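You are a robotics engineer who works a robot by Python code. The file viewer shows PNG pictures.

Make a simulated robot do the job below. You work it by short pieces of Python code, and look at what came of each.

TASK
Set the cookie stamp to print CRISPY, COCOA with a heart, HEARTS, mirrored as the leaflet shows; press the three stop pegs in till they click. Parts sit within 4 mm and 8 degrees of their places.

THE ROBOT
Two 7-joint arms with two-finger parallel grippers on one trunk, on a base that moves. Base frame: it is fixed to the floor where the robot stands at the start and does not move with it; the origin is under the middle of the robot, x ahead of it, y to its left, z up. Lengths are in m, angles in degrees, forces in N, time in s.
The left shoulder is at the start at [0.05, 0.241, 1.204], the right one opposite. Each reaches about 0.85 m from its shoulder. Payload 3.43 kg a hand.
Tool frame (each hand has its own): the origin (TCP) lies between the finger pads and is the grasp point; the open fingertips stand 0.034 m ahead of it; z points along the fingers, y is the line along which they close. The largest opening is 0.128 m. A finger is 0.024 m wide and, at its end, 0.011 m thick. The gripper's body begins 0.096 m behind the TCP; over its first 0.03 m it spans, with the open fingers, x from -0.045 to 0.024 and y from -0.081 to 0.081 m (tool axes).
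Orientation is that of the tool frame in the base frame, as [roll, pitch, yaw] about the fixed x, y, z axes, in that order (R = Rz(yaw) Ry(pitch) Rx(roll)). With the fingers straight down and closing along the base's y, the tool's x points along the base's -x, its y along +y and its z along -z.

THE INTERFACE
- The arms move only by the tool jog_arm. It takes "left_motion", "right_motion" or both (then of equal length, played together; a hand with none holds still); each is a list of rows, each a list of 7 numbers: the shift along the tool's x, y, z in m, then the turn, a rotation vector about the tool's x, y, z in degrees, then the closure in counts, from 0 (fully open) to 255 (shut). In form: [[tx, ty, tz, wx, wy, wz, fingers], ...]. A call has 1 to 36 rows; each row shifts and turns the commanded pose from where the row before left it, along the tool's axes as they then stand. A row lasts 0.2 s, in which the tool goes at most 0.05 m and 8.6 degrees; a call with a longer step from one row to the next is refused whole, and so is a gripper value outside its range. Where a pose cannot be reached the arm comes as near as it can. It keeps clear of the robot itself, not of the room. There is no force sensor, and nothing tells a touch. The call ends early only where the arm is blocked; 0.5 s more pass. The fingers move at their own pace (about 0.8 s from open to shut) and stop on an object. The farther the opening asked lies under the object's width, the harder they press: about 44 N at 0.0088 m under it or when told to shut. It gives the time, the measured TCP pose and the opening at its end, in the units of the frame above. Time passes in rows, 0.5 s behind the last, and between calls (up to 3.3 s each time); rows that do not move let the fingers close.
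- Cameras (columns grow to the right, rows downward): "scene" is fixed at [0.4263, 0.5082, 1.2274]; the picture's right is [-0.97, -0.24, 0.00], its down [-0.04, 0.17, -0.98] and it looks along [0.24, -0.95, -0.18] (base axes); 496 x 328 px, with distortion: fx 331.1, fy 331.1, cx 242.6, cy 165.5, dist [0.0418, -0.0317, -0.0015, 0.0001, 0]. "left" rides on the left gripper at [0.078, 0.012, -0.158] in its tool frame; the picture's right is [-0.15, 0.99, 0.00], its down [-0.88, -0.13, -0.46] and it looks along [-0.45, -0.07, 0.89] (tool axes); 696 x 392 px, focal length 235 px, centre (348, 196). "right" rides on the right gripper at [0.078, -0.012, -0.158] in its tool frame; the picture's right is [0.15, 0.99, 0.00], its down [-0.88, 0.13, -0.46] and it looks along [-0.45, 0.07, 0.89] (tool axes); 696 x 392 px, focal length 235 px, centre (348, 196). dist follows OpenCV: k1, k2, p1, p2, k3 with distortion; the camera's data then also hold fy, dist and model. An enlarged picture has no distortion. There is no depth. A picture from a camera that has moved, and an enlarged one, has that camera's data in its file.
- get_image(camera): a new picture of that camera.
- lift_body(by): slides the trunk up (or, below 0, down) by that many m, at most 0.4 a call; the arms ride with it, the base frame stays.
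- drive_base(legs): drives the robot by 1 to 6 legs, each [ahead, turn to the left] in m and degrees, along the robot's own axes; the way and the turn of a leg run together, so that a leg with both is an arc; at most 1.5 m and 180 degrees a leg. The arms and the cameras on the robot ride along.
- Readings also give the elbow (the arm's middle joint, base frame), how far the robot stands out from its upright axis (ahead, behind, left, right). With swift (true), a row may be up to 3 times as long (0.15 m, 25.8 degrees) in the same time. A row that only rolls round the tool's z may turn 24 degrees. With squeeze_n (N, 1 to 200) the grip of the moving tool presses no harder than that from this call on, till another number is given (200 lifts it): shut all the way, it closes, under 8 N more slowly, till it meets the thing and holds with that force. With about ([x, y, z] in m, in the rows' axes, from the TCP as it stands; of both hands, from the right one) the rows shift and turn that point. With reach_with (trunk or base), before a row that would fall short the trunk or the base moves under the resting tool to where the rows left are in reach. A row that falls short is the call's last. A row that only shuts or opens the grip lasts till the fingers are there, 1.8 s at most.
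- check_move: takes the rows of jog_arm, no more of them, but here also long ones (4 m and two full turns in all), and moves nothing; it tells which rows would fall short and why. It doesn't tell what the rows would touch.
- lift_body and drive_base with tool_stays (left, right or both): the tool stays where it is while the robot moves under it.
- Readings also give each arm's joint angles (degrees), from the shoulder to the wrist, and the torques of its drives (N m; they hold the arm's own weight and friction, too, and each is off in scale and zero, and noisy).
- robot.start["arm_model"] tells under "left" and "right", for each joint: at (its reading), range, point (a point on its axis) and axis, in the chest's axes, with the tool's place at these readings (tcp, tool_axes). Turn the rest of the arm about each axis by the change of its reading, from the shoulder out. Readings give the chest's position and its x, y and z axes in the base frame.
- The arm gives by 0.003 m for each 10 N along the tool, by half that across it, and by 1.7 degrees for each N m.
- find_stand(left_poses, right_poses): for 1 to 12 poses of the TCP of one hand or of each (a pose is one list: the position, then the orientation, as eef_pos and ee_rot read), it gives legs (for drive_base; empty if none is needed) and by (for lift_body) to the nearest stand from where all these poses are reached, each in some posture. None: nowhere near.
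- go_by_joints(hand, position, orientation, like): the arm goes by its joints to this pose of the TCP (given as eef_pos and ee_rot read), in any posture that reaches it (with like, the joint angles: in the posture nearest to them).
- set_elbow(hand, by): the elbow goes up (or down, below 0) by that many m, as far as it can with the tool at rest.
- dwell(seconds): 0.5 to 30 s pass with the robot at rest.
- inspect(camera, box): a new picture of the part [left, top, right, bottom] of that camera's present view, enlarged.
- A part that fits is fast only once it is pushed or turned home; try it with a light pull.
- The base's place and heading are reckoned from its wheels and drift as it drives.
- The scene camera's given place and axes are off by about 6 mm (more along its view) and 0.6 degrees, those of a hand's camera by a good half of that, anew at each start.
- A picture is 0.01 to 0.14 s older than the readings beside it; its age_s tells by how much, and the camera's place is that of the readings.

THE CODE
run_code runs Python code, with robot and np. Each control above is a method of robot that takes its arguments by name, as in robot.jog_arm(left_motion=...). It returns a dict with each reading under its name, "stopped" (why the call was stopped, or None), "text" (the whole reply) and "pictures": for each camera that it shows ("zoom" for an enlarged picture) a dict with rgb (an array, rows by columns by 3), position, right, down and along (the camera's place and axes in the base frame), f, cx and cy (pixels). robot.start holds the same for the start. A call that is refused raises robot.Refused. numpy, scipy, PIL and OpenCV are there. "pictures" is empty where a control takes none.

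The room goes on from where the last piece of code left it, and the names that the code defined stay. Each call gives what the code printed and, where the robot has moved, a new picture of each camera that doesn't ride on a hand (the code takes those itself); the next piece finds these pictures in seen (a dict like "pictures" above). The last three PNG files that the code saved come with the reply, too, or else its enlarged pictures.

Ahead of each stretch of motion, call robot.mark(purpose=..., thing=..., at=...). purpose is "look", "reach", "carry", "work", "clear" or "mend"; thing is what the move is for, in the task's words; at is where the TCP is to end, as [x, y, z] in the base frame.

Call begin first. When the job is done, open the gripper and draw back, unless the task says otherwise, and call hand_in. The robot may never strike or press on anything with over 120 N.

Request:
begin()

```text
The code runs in /workdir/runs/start0.
t: 0.0
left_eef_pos: [0.3729, -0.0089, 1.1698]
left_ee_rot: [179.9, 0.0, 180.0]
left_finger_gap: 0.1279
left_joint angles: [122.8, 11.5, -90.7, 91.2, 122.3, -95.0, 81.0]
left_joint torques: [9.39, 4.37, 7.3, -3.58, -0.14, 0.01, 0.17]
left_elbow: [0.3091, 0.2835, 1.3691]
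right_eef_pos: [0.3041, -0.3178, 1.0777]
right_ee_rot: [-180.0, 0.1, 179.9]
right_finger_gap: 0.128
right_joint angles: [-13.4, 109.1, 30.9, 131.2, -65.3, 89.7, -131.4]
right_joint torques: [7.0, 9.22, 6.03, -1.85, 0.04, 0.07, 0.03]
right_elbow: [0.0932, -0.5294, 1.3095]
trunk travel left (down, up): [-0.375, 0.026]
robot x, y, heading: [-0.0001, 0.0009, 0.1]
stands out: [0.417, 0.28, 0.335, 0.602]
chest position: [0.0, -0.0002, 1.205]
chest axes: [[1.0, 0.0, 0.0], [0.0, 1.0, 0.0], [0.0, 0.0, 1.0]]
at 0 s; pictures: scene
```

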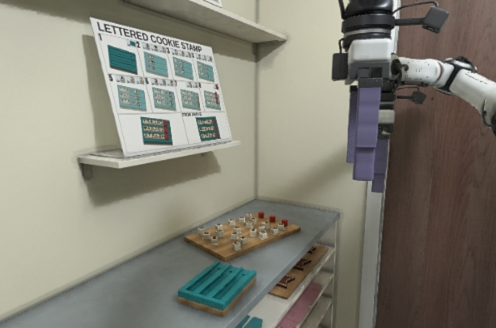

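```python
from PIL import Image
import json
print({k:(v if k not in('pictures','arm_model') else '...') for k,v in robot.start.items()})
print(robot.start['arm_model'])
def sv(p,name,s=1):
    im=Image.fromarray(np.asarray(p['rgb']).astype(np.uint8))
    if s!=1: im=im.resize((int(im.width*s),int(im.height*s)),Image.LANCZOS)
    im.save(name)
def meta(p): return {k:(np.round(v,4).tolist() if not isinstance(v,str) else v) for k,v in p.items() if k!='rgb'}
r=robot.inspect(camera='scene',box=[80,10,250,170]); p=r['pictures']['zoom']; print(p['rgb'].shape,meta(p)); sv(p,'a.png')
L0=robot.get_image(camera='left')['pictures']['left']; sv(L0,'l.png',2); print(meta(L0))
R0=robot.get_image(camera='right')['pictures']['right']; sv(R0,'r.png',2); print(meta(R0))
```

```text
{'stopped': None, 'text': 't: 0.0\nleft_eef_pos: [0.3729, -0.0089, 1.1698]\nleft_ee_rot: [179.9, 0.0, 180.0]\nleft_finger_gap: 0.1279\nleft_joint angles: [122.8, 11.5, -90.7, 91.2, 122.3, -95.0, 81.0]\nleft_joint torques: [9.39, 4.37, 7.3, -3.58, -0.14, 0.01, 0.17]\nleft_elbow: [0.3091, 0.2835, 1.3691]\nright_eef_pos: [0.3041, -0.3178, 1.0777]\nright_ee_rot: [-180.0, 0.1, 179.9]\nright_finger_gap: 0.128\nright_joint angles: [-13.4, 109.1, 30.9, 131.2, -65.3, 89.7, -131.4]\nright_joint torques: [7.0, 9.22, 6.03, -1.85, 0.04, 0.07, 0.03]\nright_elbow: [0.0932, -0.5294, 1.3095]\ntrunk travel left (down, up): [-0.375, 0.026]\nrobot x, y, heading: [-0.0001, 0.0009, 0.1]\nstands out: [0.417, 0.28, 0.335, 0.602]\nchest position: [0.0, -0.0002, 1.205]\nchest axes: [[1.0, 0.0, 0.0], [0.0, 1.0, 0.0], [0.0, 0.0, 1.0]]', 't': 0.0, 'left_eef_pos': [0.3729, -0.0089, 1.1698], 'left_ee_rot': [179.9, 0.0, 180.0], 'left_finger_gap': 0.1279, 'left_joint angles': [122.8, 11.5, -90.7, 91.2, 122.3, -95.0, 81.0], 'left_joint torques':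 [9.39, 4.37, 7.3, -3.58, -0.14, 0.01, 0.17], 'left_elbow': [0.3091, 0.2835, 1.3691], 'right_eef_pos': [0.3041, -0.3178, 1.0777], 'right_ee_rot': [-180.0, 0.1, 179.9], 'right_finger_gap': 0.128, 'right_joint angles': [-13.4, 109.1, 30.9, 131.2, -65.3, 89.7, -131.4], 'right_joint torques': [7.0, 9.22, 6.03, -1.85, 0.04, 0.07, 0.03], 'right_elbow': [0.0932, -0.5294, 1.3095], 'trunk travel left (down, up)': [-0.375, 0.026], 'robot x, y, heading': [-0.0001, 0.0009, 0.1], 'stands out': [0.417, 0.28, 0.335, 0.602], 'chest position': [0.0, -0.0002, 1.205], 'chest axes': [[1.0, 0.0, 0.0], [0.0, 1.0, 0.0], [0.0, 0.0, 1.0]], 'pictures': '...', 'arm_model': '...'}
{'left': {'at': [122.75, 11.48, -90.7, 91.23, 122.26, -94.96, 80.97], 'range': [[-66.0, 170.0], [-23.0, 147.0], [-147.0, 147.0], [2.0, 144.0], [-164.0, 164.0], [-115.0, 115.0], [-172.0, 172.0]], 'point': [[0.05, 0.1768, 0.0], [0.05, 0.2412, 0.0], [0.1266, 0.2597, 0.0493], [0.309, 0.2833, 0.1663], [0.3405, 0.1924, 0.1852], [0.3724, -0.0084, 0.2028], [0.3724, -0.0083, 0.1478]], 'axis': [[0.0, -1.0, 0.0], [-0.541, 0.0, 0.841], [-0.8242, -0.1991, -0.5302], [0.5389, 0.0119, -0.8423], [-0.1563, 0.9839, -0.0861], [-0.9876, -0.1569, -0.0005], [-0.0004, -0.0005, 1.0]], 'slides': [False, False, False, False, False, False, False], 'tcp': [0.3725, -0.0083, -0.0332], 'tool_axes': [[-1.0, 0.0001, -0.0004], [0.0001, 1.0, 0.0005], [0.0004, 0.0005, -1.0]]}, 'right': {'at': [-13.4, 109.05, 30.87, 131.24, -65.28, 89.72, -131.38], 'range': [[-66.0, 170.0], [-23.0, 147.0], [-147.0, 147.0], [2.0, 144.0], [-164.0, 164.0], [-115.0, 115.0], [-172.0, 172.0]], 'point': [[0.05, -0.1767, 0.0], [0.05, -0.2411, 0.0], [0.057, -0.3291, 0.0295], [0.0924, -0.5308, 0.1039], [0.1696, -0.4709, 0.1119], [0.3048, -0.3181, 0.111], [0.3048, -0.3181, 0.056]], 'axis':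 [[0.0, -1.0, 0.0], [-0.9728, 0.0, 0.2318], [0.0757, -0.9452, 0.3176], [-0.311, 0.2802, 0.9082], [0.6625, 0.7491, -0.0043], [-0.7491, 0.6625, -0.0004], [0.0008, 0.0002, -1.0]], 'slides': [False, False, False, False, False, False, False], 'tcp': [0.305, -0.318, -0.125], 'tool_axes': [[-1.0, 0.002, -0.0008], [0.002, 1.0, 0.0002], [0.0008, 0.0002, -1.0]]}}
(324, 496, 3) {'position': [0.4263, 0.5082, 1.2274], 'right': [-0.9695, -0.245, 0.0], 'down': [-0.0435, 0.1723, -0.9841], 'along': [0.2411, -0.9541, -0.1777], 'f': 677.2, 'cx': 405.3, 'cy': 314.8, 'age_s': 0.045}
{'position': [0.2951, 0.0045, 1.3305], 'right': [0.1465, 0.9892, 0.0001], 'down': [0.88, -0.1304, 0.4566], 'along': [0.4518, -0.0667, -0.8897], 'f': 235.3, 'cx': 348.0, 'cy': 196.0, 'age_s': 0.031}
{'position': [0.2282, -0.3294, 1.2357], 'right': [-0.1452, 0.9894, 0.0005], 'down': [0.8802, 0.129, 0.4567], 'along': [0.4517, 0.0668, -0.8897], 'f': 235.3, 'cx': 348.0, 'cy': 196.0, 'age_s': 0.037}
at 0 s; pictures: a.png, l.png, r.png
```

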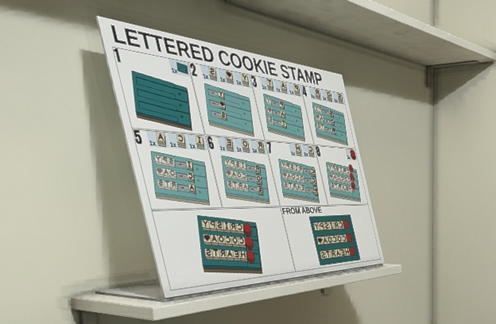

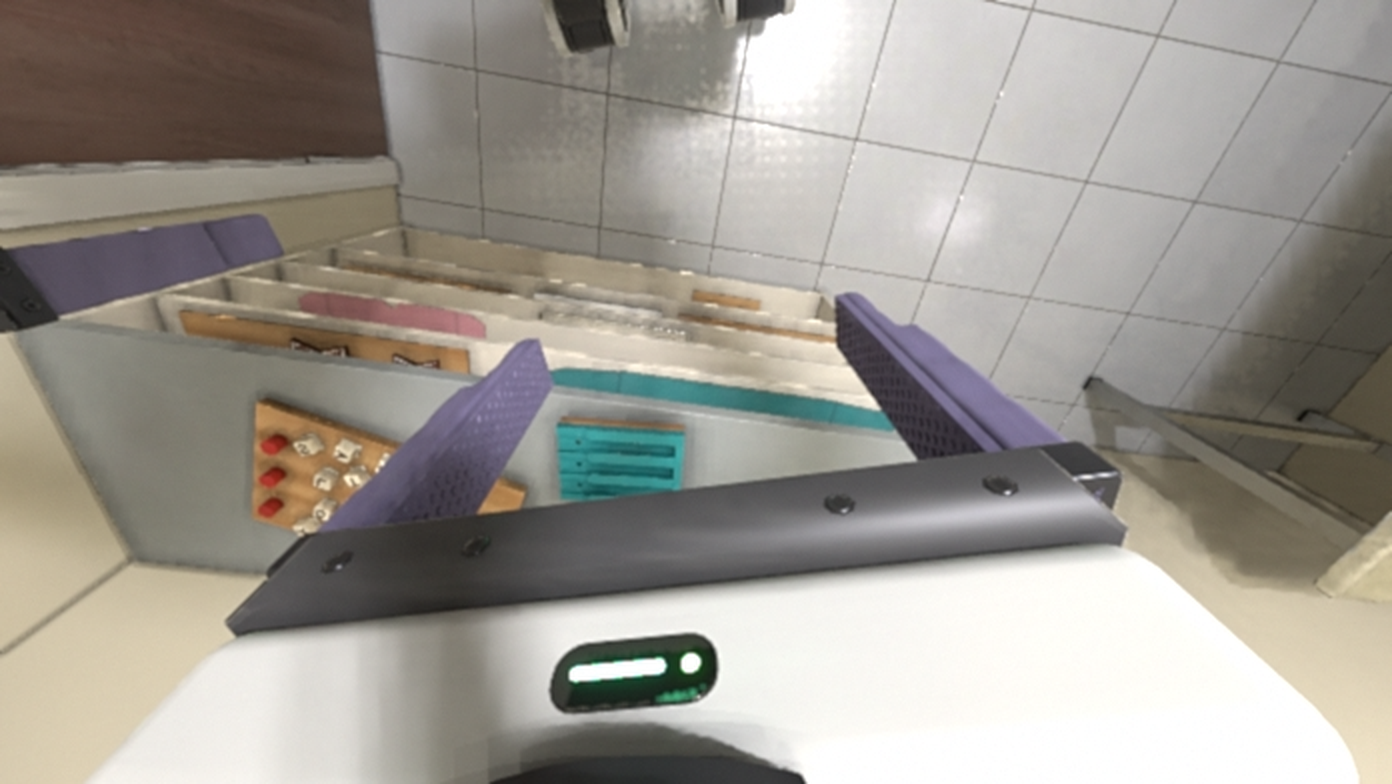

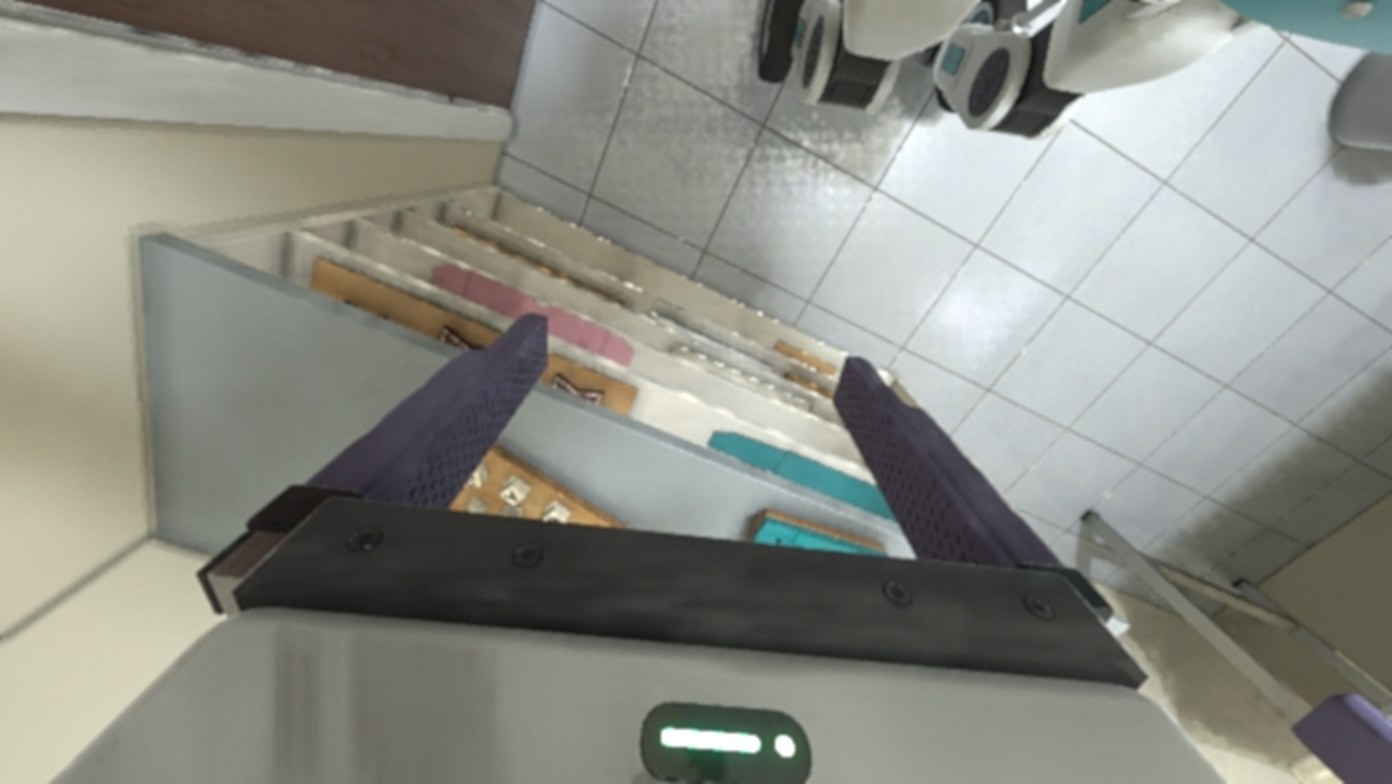

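```python
Z={}
for n,b in [('a',[95,35,175,95]),('b',[155,40,235,100]),('c',[105,70,185,125])]:
    p=robot.inspect(camera='scene',box=b)['pictures']['zoom']; Z[n]=p; print(p['rgb'].shape,meta(p)); sv(p,n+'.png',2.5)
```

```text
(324, 496, 3) {'position': [0.4263, 0.5082, 1.2274], 'right': [-0.9695, -0.245, 0.0], 'down': [-0.0435, 0.1723, -0.9841], 'along': [0.2411, -0.9541, -0.1777], 'f': 1802.1, 'cx': 828.7, 'cy': 704.1, 'age_s': 0.045}
(324, 496, 3) {'position': [0.4263, 0.5082, 1.2274], 'right': [-0.9695, -0.245, 0.0], 'down': [-0.0435, 0.1723, -0.9841], 'along': [0.2411, -0.9541, -0.1777], 'f': 1804.5, 'cx': 506.0, 'cy': 679.2, 'age_s': 0.045}
(324, 496, 3) {'position': [0.4263, 0.5082, 1.2274], 'right': [-0.9695, -0.245, 0.0], 'down': [-0.0435, 0.1723, -0.9841], 'along': [0.2411, -0.9541, -0.1777], 'f': 1958.0, 'cx': 821.6, 'cy': 561.5, 'age_s': 0.045}
at 0 s; pictures: a.png, b.png, c.png
```

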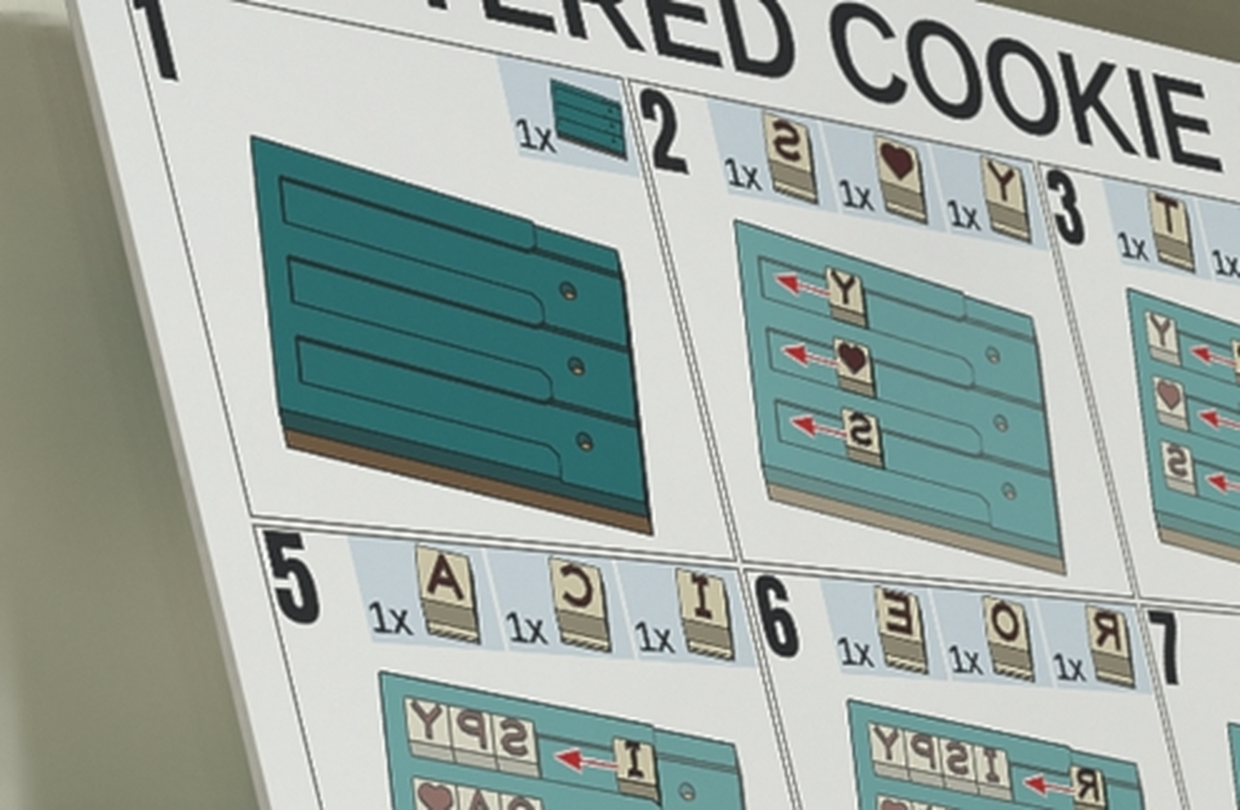

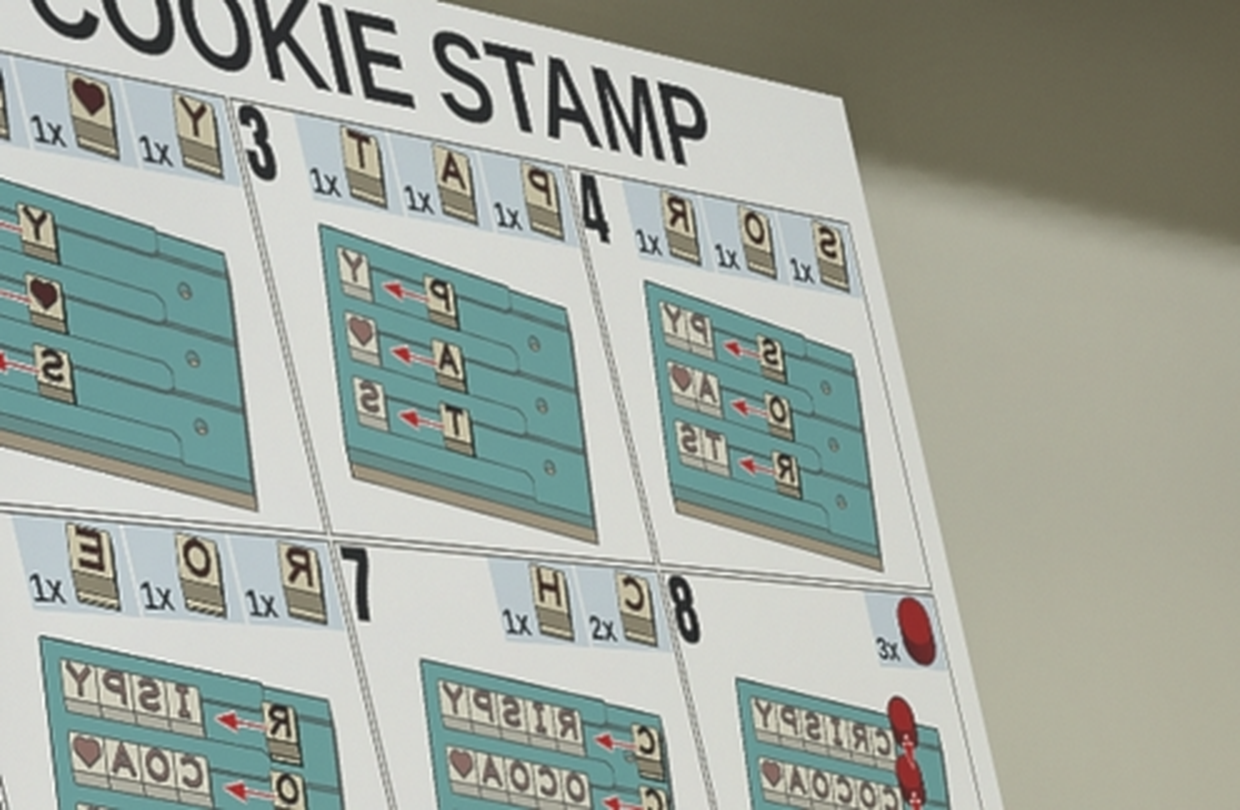

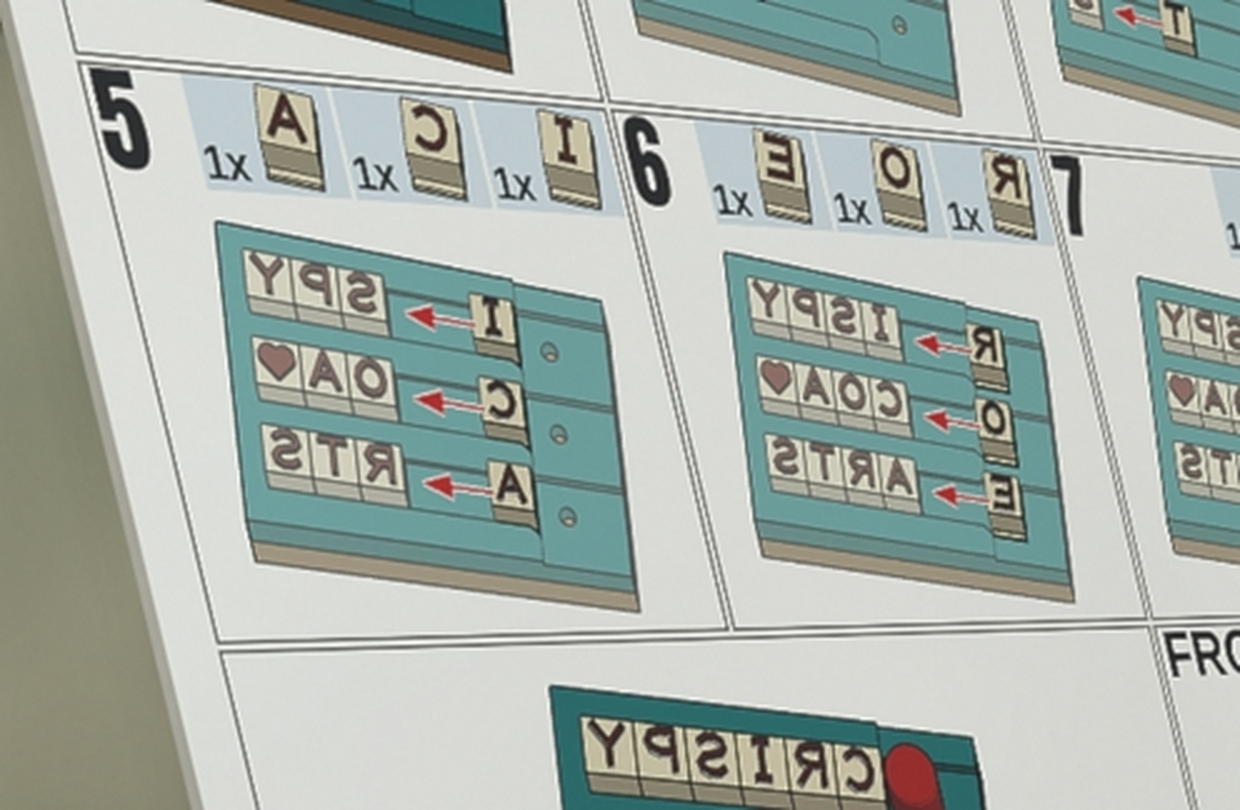

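```python
for n,b in [('d',[160,70,240,125]),('e',[130,105,230,155]),('f',[180,200,305,270])]:
    p=robot.inspect(camera='scene',box=b)['pictures']['zoom']; Z[n]=p; print(p['rgb'].shape,meta(p)); sv(p,n+'.png',2.5)
```

```text
(324, 496, 3) {'position': [0.4263, 0.5082, 1.2274], 'right': [-0.9695, -0.245, 0.0], 'down': [-0.0435, 0.1723, -0.9841], 'along': [0.2411, -0.9541, -0.1777], 'f': 1963.8, 'cx': 499.7, 'cy': 563.6, 'age_s': 0.045}
(324, 496, 3) {'position': [0.4263, 0.5082, 1.2274], 'right': [-0.9695, -0.245, 0.0], 'down': [-0.0435, 0.1723, -0.9841], 'along': [0.2411, -0.9541, -0.1777], 'f': 1649.7, 'cx': 558.4, 'cy': 338.4, 'age_s': 0.045}
(324, 496, 3) {'position': [0.4263, 0.5082, 1.2274], 'right': [-0.9695, -0.245, 0.0], 'down': [-0.0435, 0.1723, -0.9841], 'along': [0.2411, -0.9541, -0.1777], 'f': 1315.9, 'cx': 248.2, 'cy': -113.8, 'age_s': 0.045}
at 0 s; pictures: d.png, e.png, f.png
```

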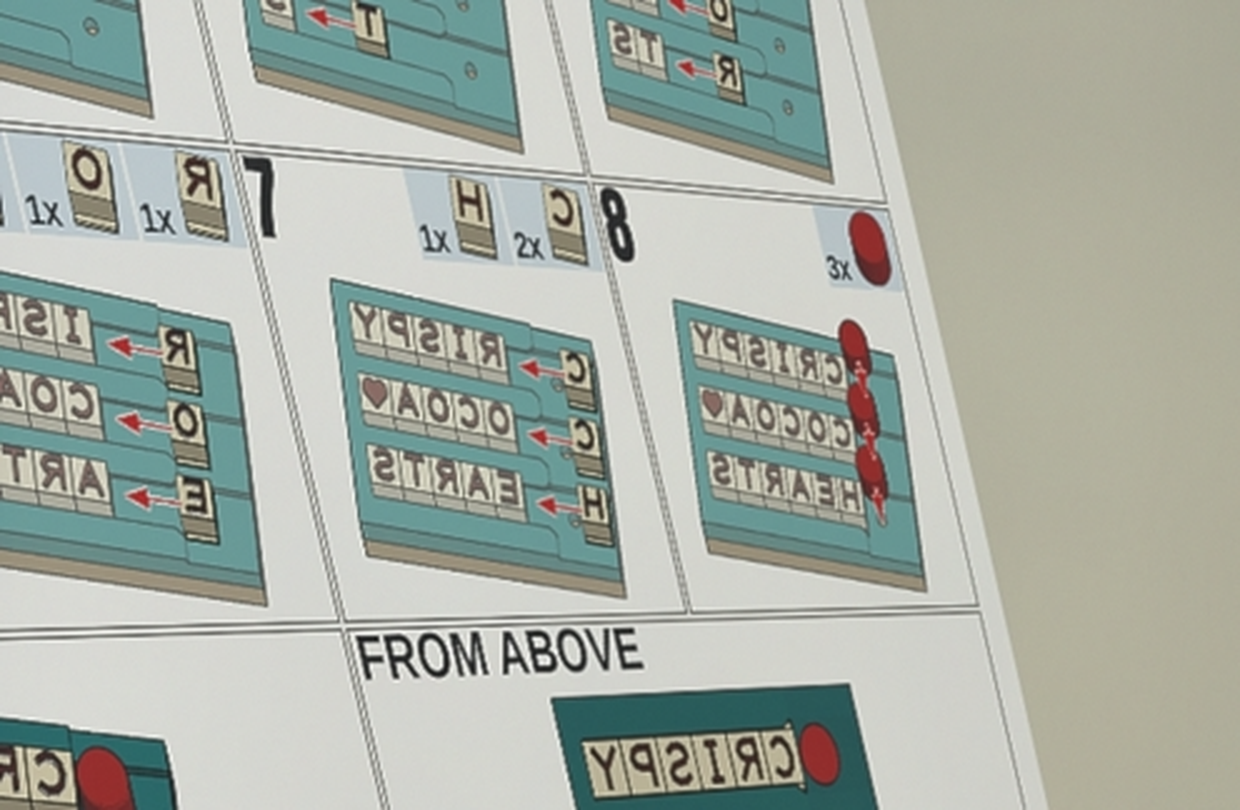

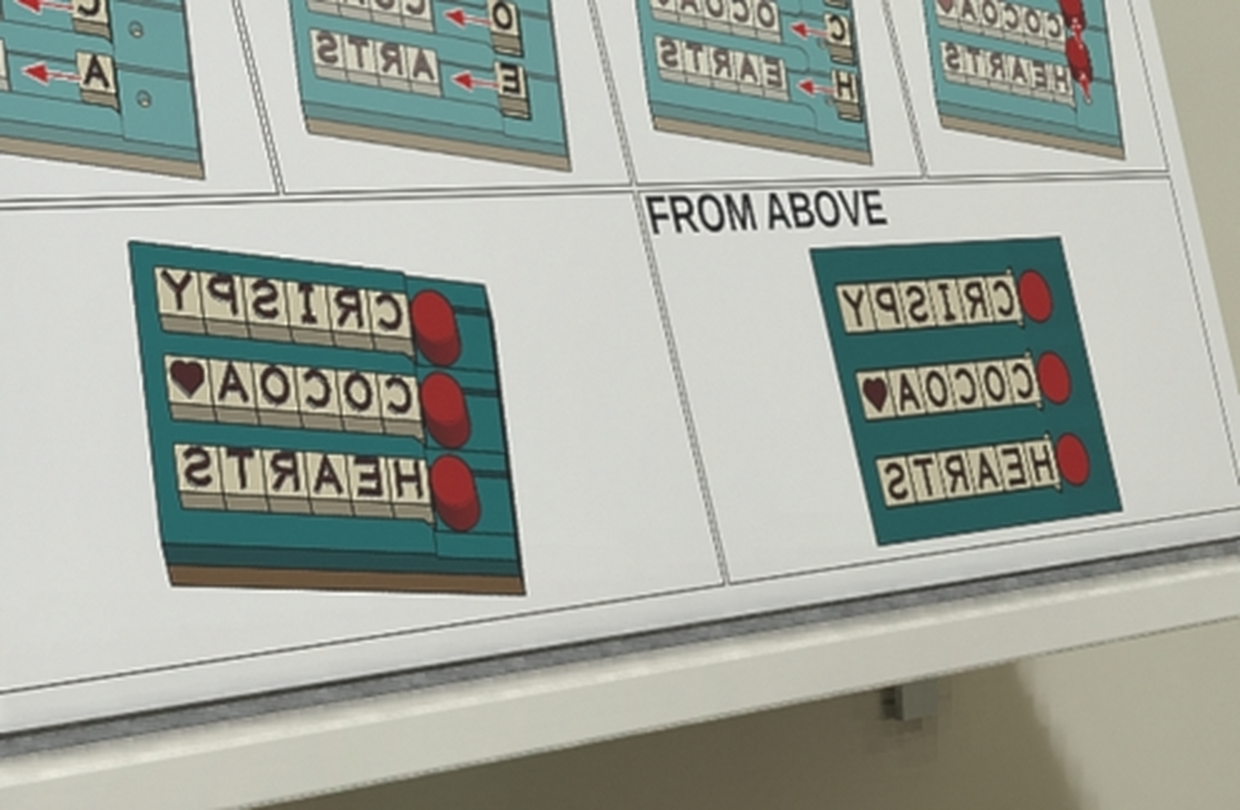

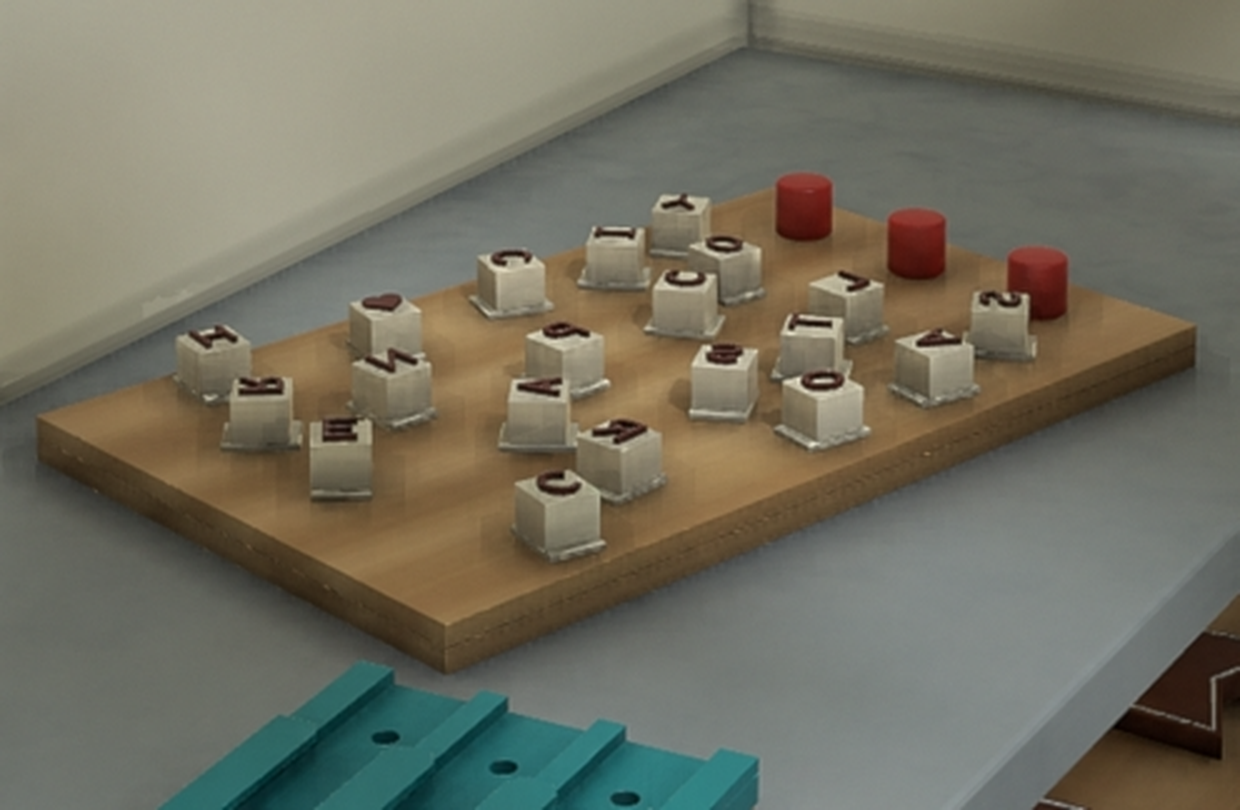

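```python
p=robot.inspect(camera='scene',box=[172,255,264,320])['pictures']['zoom']; Z['st']=p; print(p['rgb'].shape,meta(p)); sv(p,'a.png',3)
p=robot.inspect(camera='left',box=[255,185,371,255])['pictures']['zoom']; Z['stL']=p; print(p['rgb'].shape,meta(p)); sv(p,'b.png',2)
p=robot.inspect(camera='left',box=[115,190,255,275])['pictures']['zoom']; Z['bdL']=p; print(p['rgb'].shape,meta(p)); sv(p,'c.png',2)
```

```text
(324, 496, 3) {'position': [0.4263, 0.5082, 1.2274], 'right': [-0.9695, -0.245, 0.0], 'down': [-0.0435, 0.1723, -0.9841], 'along': [0.2411, -0.9541, -0.1777], 'f': 1667.2, 'cx': 371.2, 'cy': -449.5, 'age_s': 0.045}
(392, 696, 3) {'position': [0.2951, 0.0045, 1.3305], 'right': [0.1465, 0.9892, 0.0001], 'down': [0.88, -0.1304, 0.4566], 'along': [0.4518, -0.0667, -0.8897], 'f': 1317.7, 'cx': 544.0, 'cy': 61.6, 'age_s': 0.031}
(392, 696, 3) {'position': [0.2951, 0.0045, 1.3305], 'right': [0.1465, 0.9892, 0.0001], 'down': [0.88, -0.1304, 0.4566], 'along': [0.4518, -0.0667, -0.8897], 'f': 1085.2, 'cx': 1099.7, 'cy': 27.7, 'age_s': 0.031}
at 0 s; pictures: a.png, b.png, c.png
```

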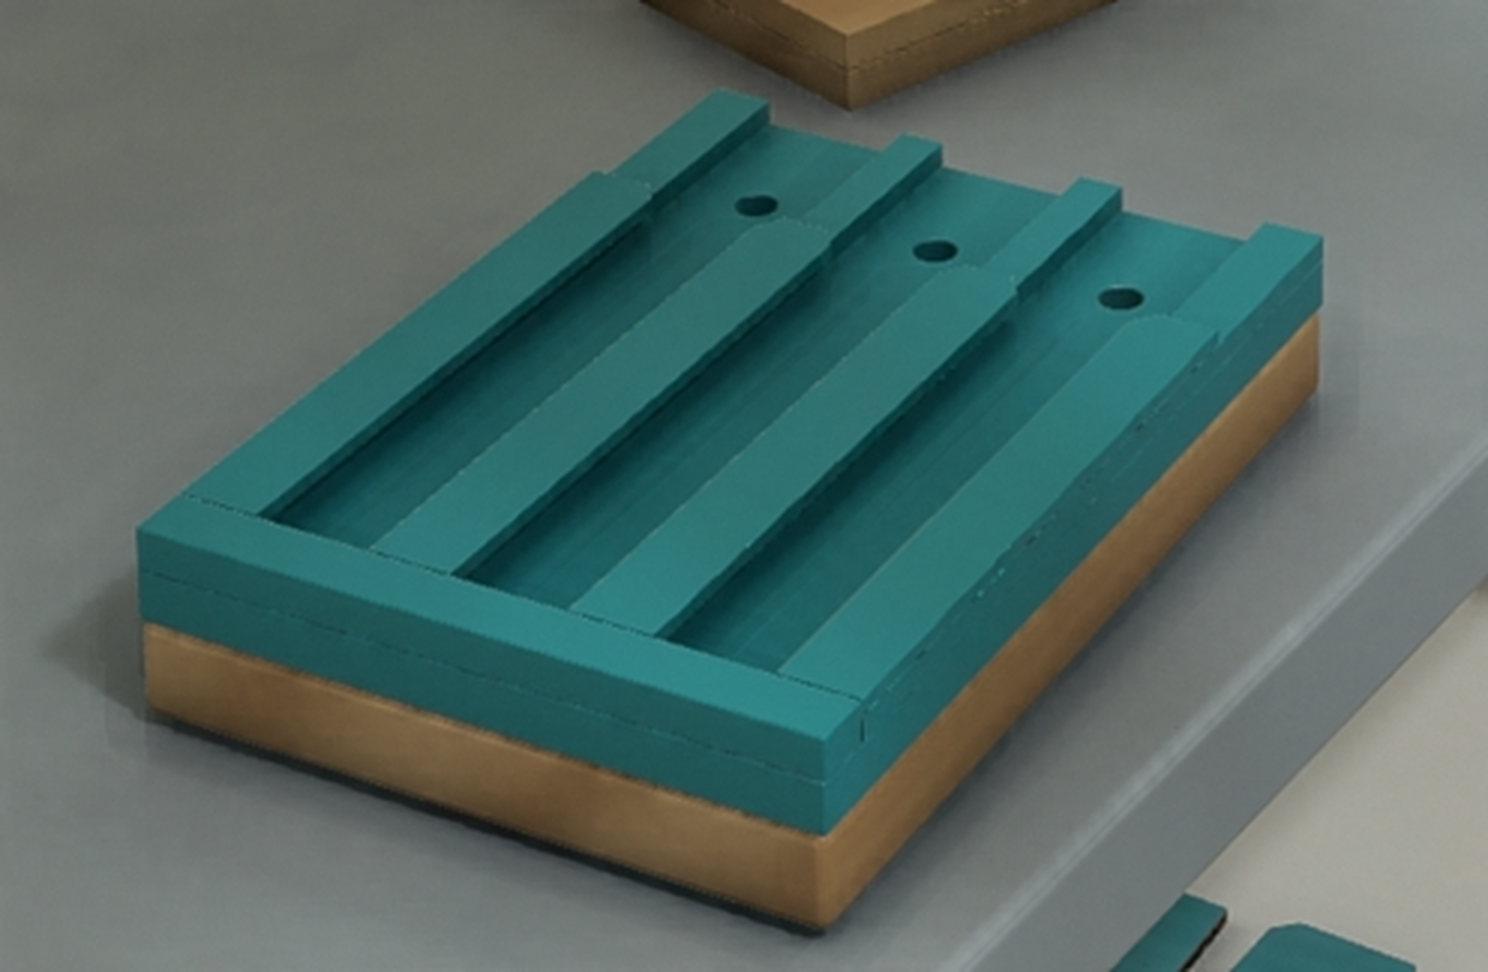

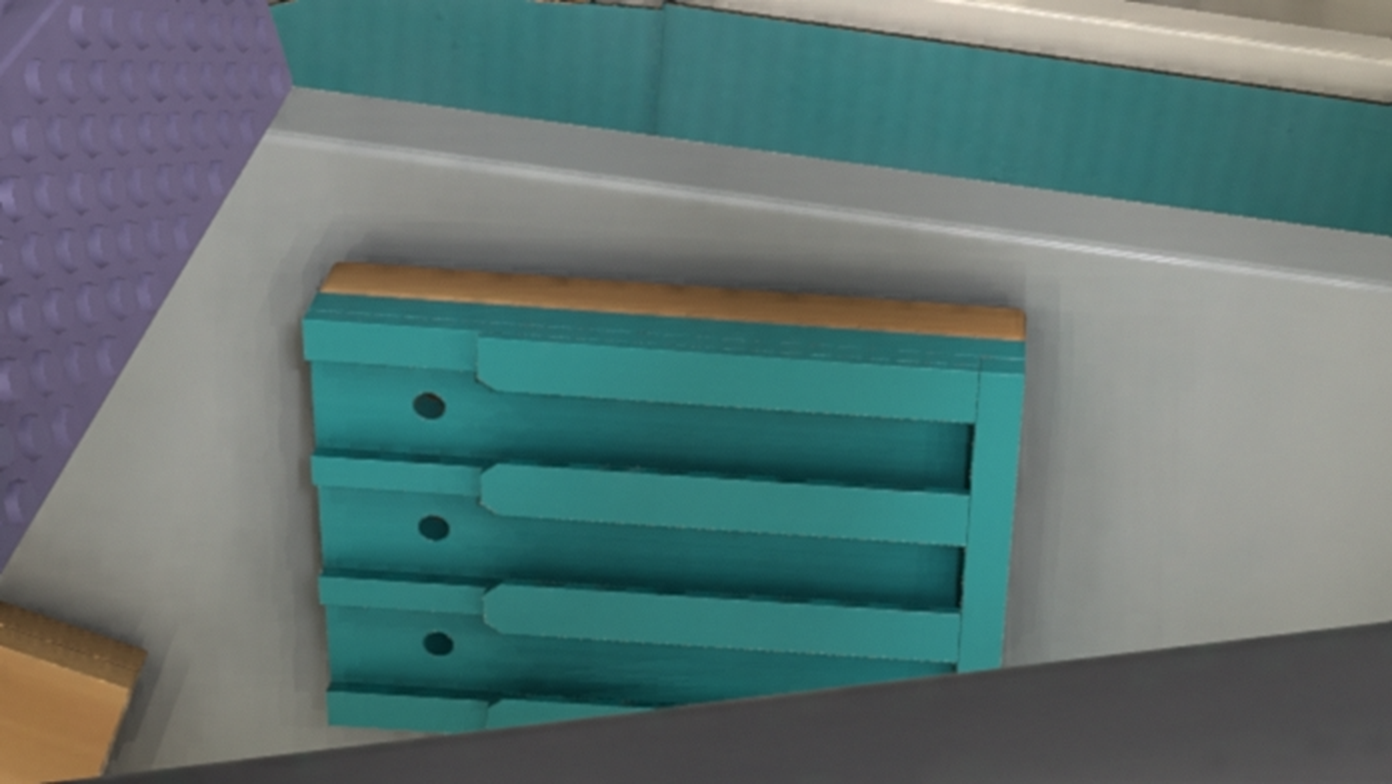

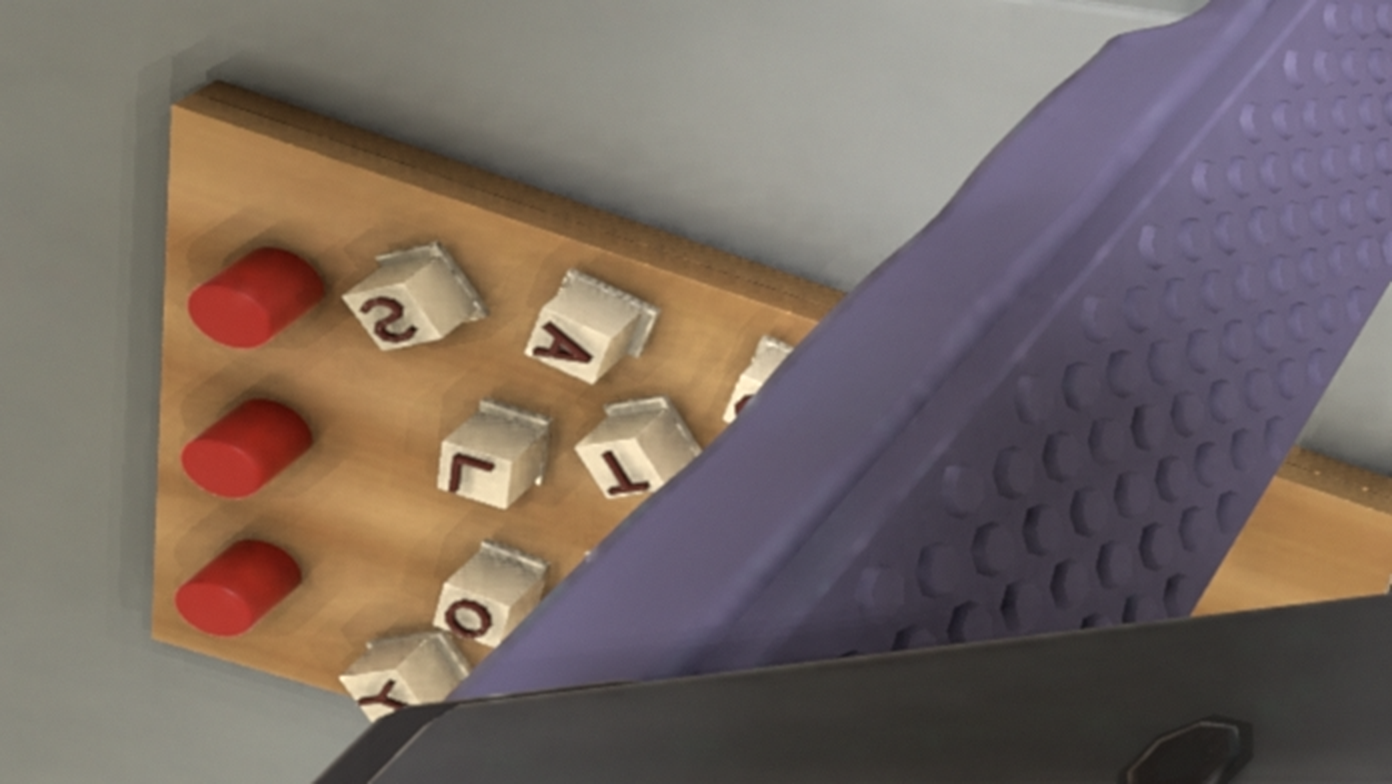

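```python
import cv2
from scipy.spatial.transform import Rotation as Rot
np.set_printoptions(precision=4,suppress=True,linewidth=160)
def ray(p,u,v,s=1):
    u=(u+0.5)/s-0.5; v=(v+0.5)/s-0.5
    d=np.array(p['along'])+np.array(p['right'])*(u-p['cx'])/p['f']+np.array(p['down'])*(v-p['cy'])/p['f']
    return np.array(p['position'],float),d/np.linalg.norm(d)
def tri(*rays):
    A=np.zeros((3,3));b=np.zeros(3)
    for o,d in rays:
        M=np.eye(3)-np.outer(d,d);A+=M;b+=M@o
    x=np.linalg.solve(A,b)
    return x,[round(float(np.linalg.norm(np.cross(x-o,d)))*1000,2) for o,d in rays]
def onz(r,z):
    o,d=r; return o+d*(z-o[2])/d[2]
def proj(p,X,s=1):
    X=np.atleast_2d(X)-np.array(p['position'])
    z=X@np.array(p['along'])
    u=p['cx']+p['f']*(X@np.array(p['right']))/z; v=p['cy']+p['f']*(X@np.array(p['down']))/z
    return np.stack([(u+.5)*s-.5,(v+.5)*s-.5],1)
for n,a,b in [('h_near',(1121,298),(429,405)),('h_mid',(935,250),(433,527)),('h_far',(756,205),(438,643)),('closed near top',(825,740),(1025,375)),('open near top',(1323,238),(303,319)),('closed near bot',(825,930),(1025,310))]:
    print(n,tri(ray(Z['st'],*a,3),ray(Z['stL'],*b,2)))
for n,a,b in [('peg1',(1037,256),(230,316)),('peg2',(917,217),(223,466)),('peg3',(804,181),(217,605)),('board corner',(1196,325),(172,105)),('S',(1001,299),(388,320)),('A',(938,340),(563,345)),('T',(812,322),(620,474)),('O',(724,245),(468,620))]:
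    print(n,tri(ray(Z['f'],*a,2.5),ray(Z['bdL'],*b,2)))
```

```text
h_near (array([ 0.5988, -0.1897,  0.8355]), [3.49, 3.49])
h_mid (array([ 0.6314, -0.1975,  0.8353]), [3.35, 3.35])
h_far (array([ 0.6638, -0.205 ,  0.8351]), [3.15, 3.15])
closed near top (array([ 0.605 , -0.0553,  0.8436]), [3.08, 3.08])
open near top (array([ 0.5709, -0.2098,  0.8389]), [3.49, 3.49])
closed near bot (array([ 0.6053, -0.0559,  0.8157]), [3.23, 3.23])
peg1 (array([ 0.5484, -0.5723,  0.8418]), [4.51, 4.51])
peg2 (array([ 0.595 , -0.6026,  0.8417]), [4.43, 4.43])
peg3 (array([ 0.642 , -0.6333,  0.8413]), [4.43, 4.43])
board corner (array([ 0.4936, -0.5733,  0.8218]), [4.62, 4.62])
S (array([ 0.5558, -0.5315,  0.8407]), [3.88, 3.88])
A (array([ 0.5702, -0.4881,  0.8411]), [3.87, 3.87])
T (array([ 0.6127, -0.4925,  0.8419]), [3.32, 3.32])
O (array([ 0.658 , -0.5647,  0.8395]), [3.23, 3.23])
at 0 s; pictures: none, as the robot has not moved
```

```python
S0=robot.get_image(camera='scene')['pictures']['scene']; print(meta(S0)); sv(S0,'a.png',3)
p=robot.inspect(camera='scene',box=[60,120,260,200])['pictures']['zoom']; Z['sh']=p; print(p['rgb'].shape,meta(p)); sv(p,'b.png',3)
p=robot.inspect(camera='right',box=[200,190,340,275])['pictures']['zoom']; Z['bdR']=p; print(p['rgb'].shape,meta(p)); sv(p,'c.png',2)
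```

```text
{'position': [0.4263, 0.5082, 1.2274], 'right': [-0.9695, -0.245, 0.0], 'down': [-0.0435, 0.1723, -0.9841], 'along': [0.2411, -0.9541, -0.1777], 'f': 331.1, 'cx': 242.6, 'cy': 165.5, 'fy': 331.1, 'dist': [0.0418, -0.0317, -0.0015, 0.0001, 0.0], 'model': 'radial', 'age_s': 0.045}
(324, 496, 3) {'position': [0.4263, 0.5082, 1.2274], 'right': [-0.9695, -0.245, 0.0], 'down': [-0.0435, 0.1723, -0.9841], 'along': [0.2411, -0.9541, -0.1777], 'f': 828.2, 'cx': 452.4, 'cy': 175.7, 'age_s': 0.045}
(392, 696, 3) {'position': [0.2282, -0.3294, 1.2357], 'right': [-0.1452, 0.9894, 0.0005], 'down': [0.8802, 0.129, 0.4567], 'along': [0.4517, 0.0668, -0.8897], 'f': 1085.2, 'cx': 707.7, 'cy': 27.7, 'age_s': 0.037}
at 0 s; pictures: a.png, b.png, c.png
```

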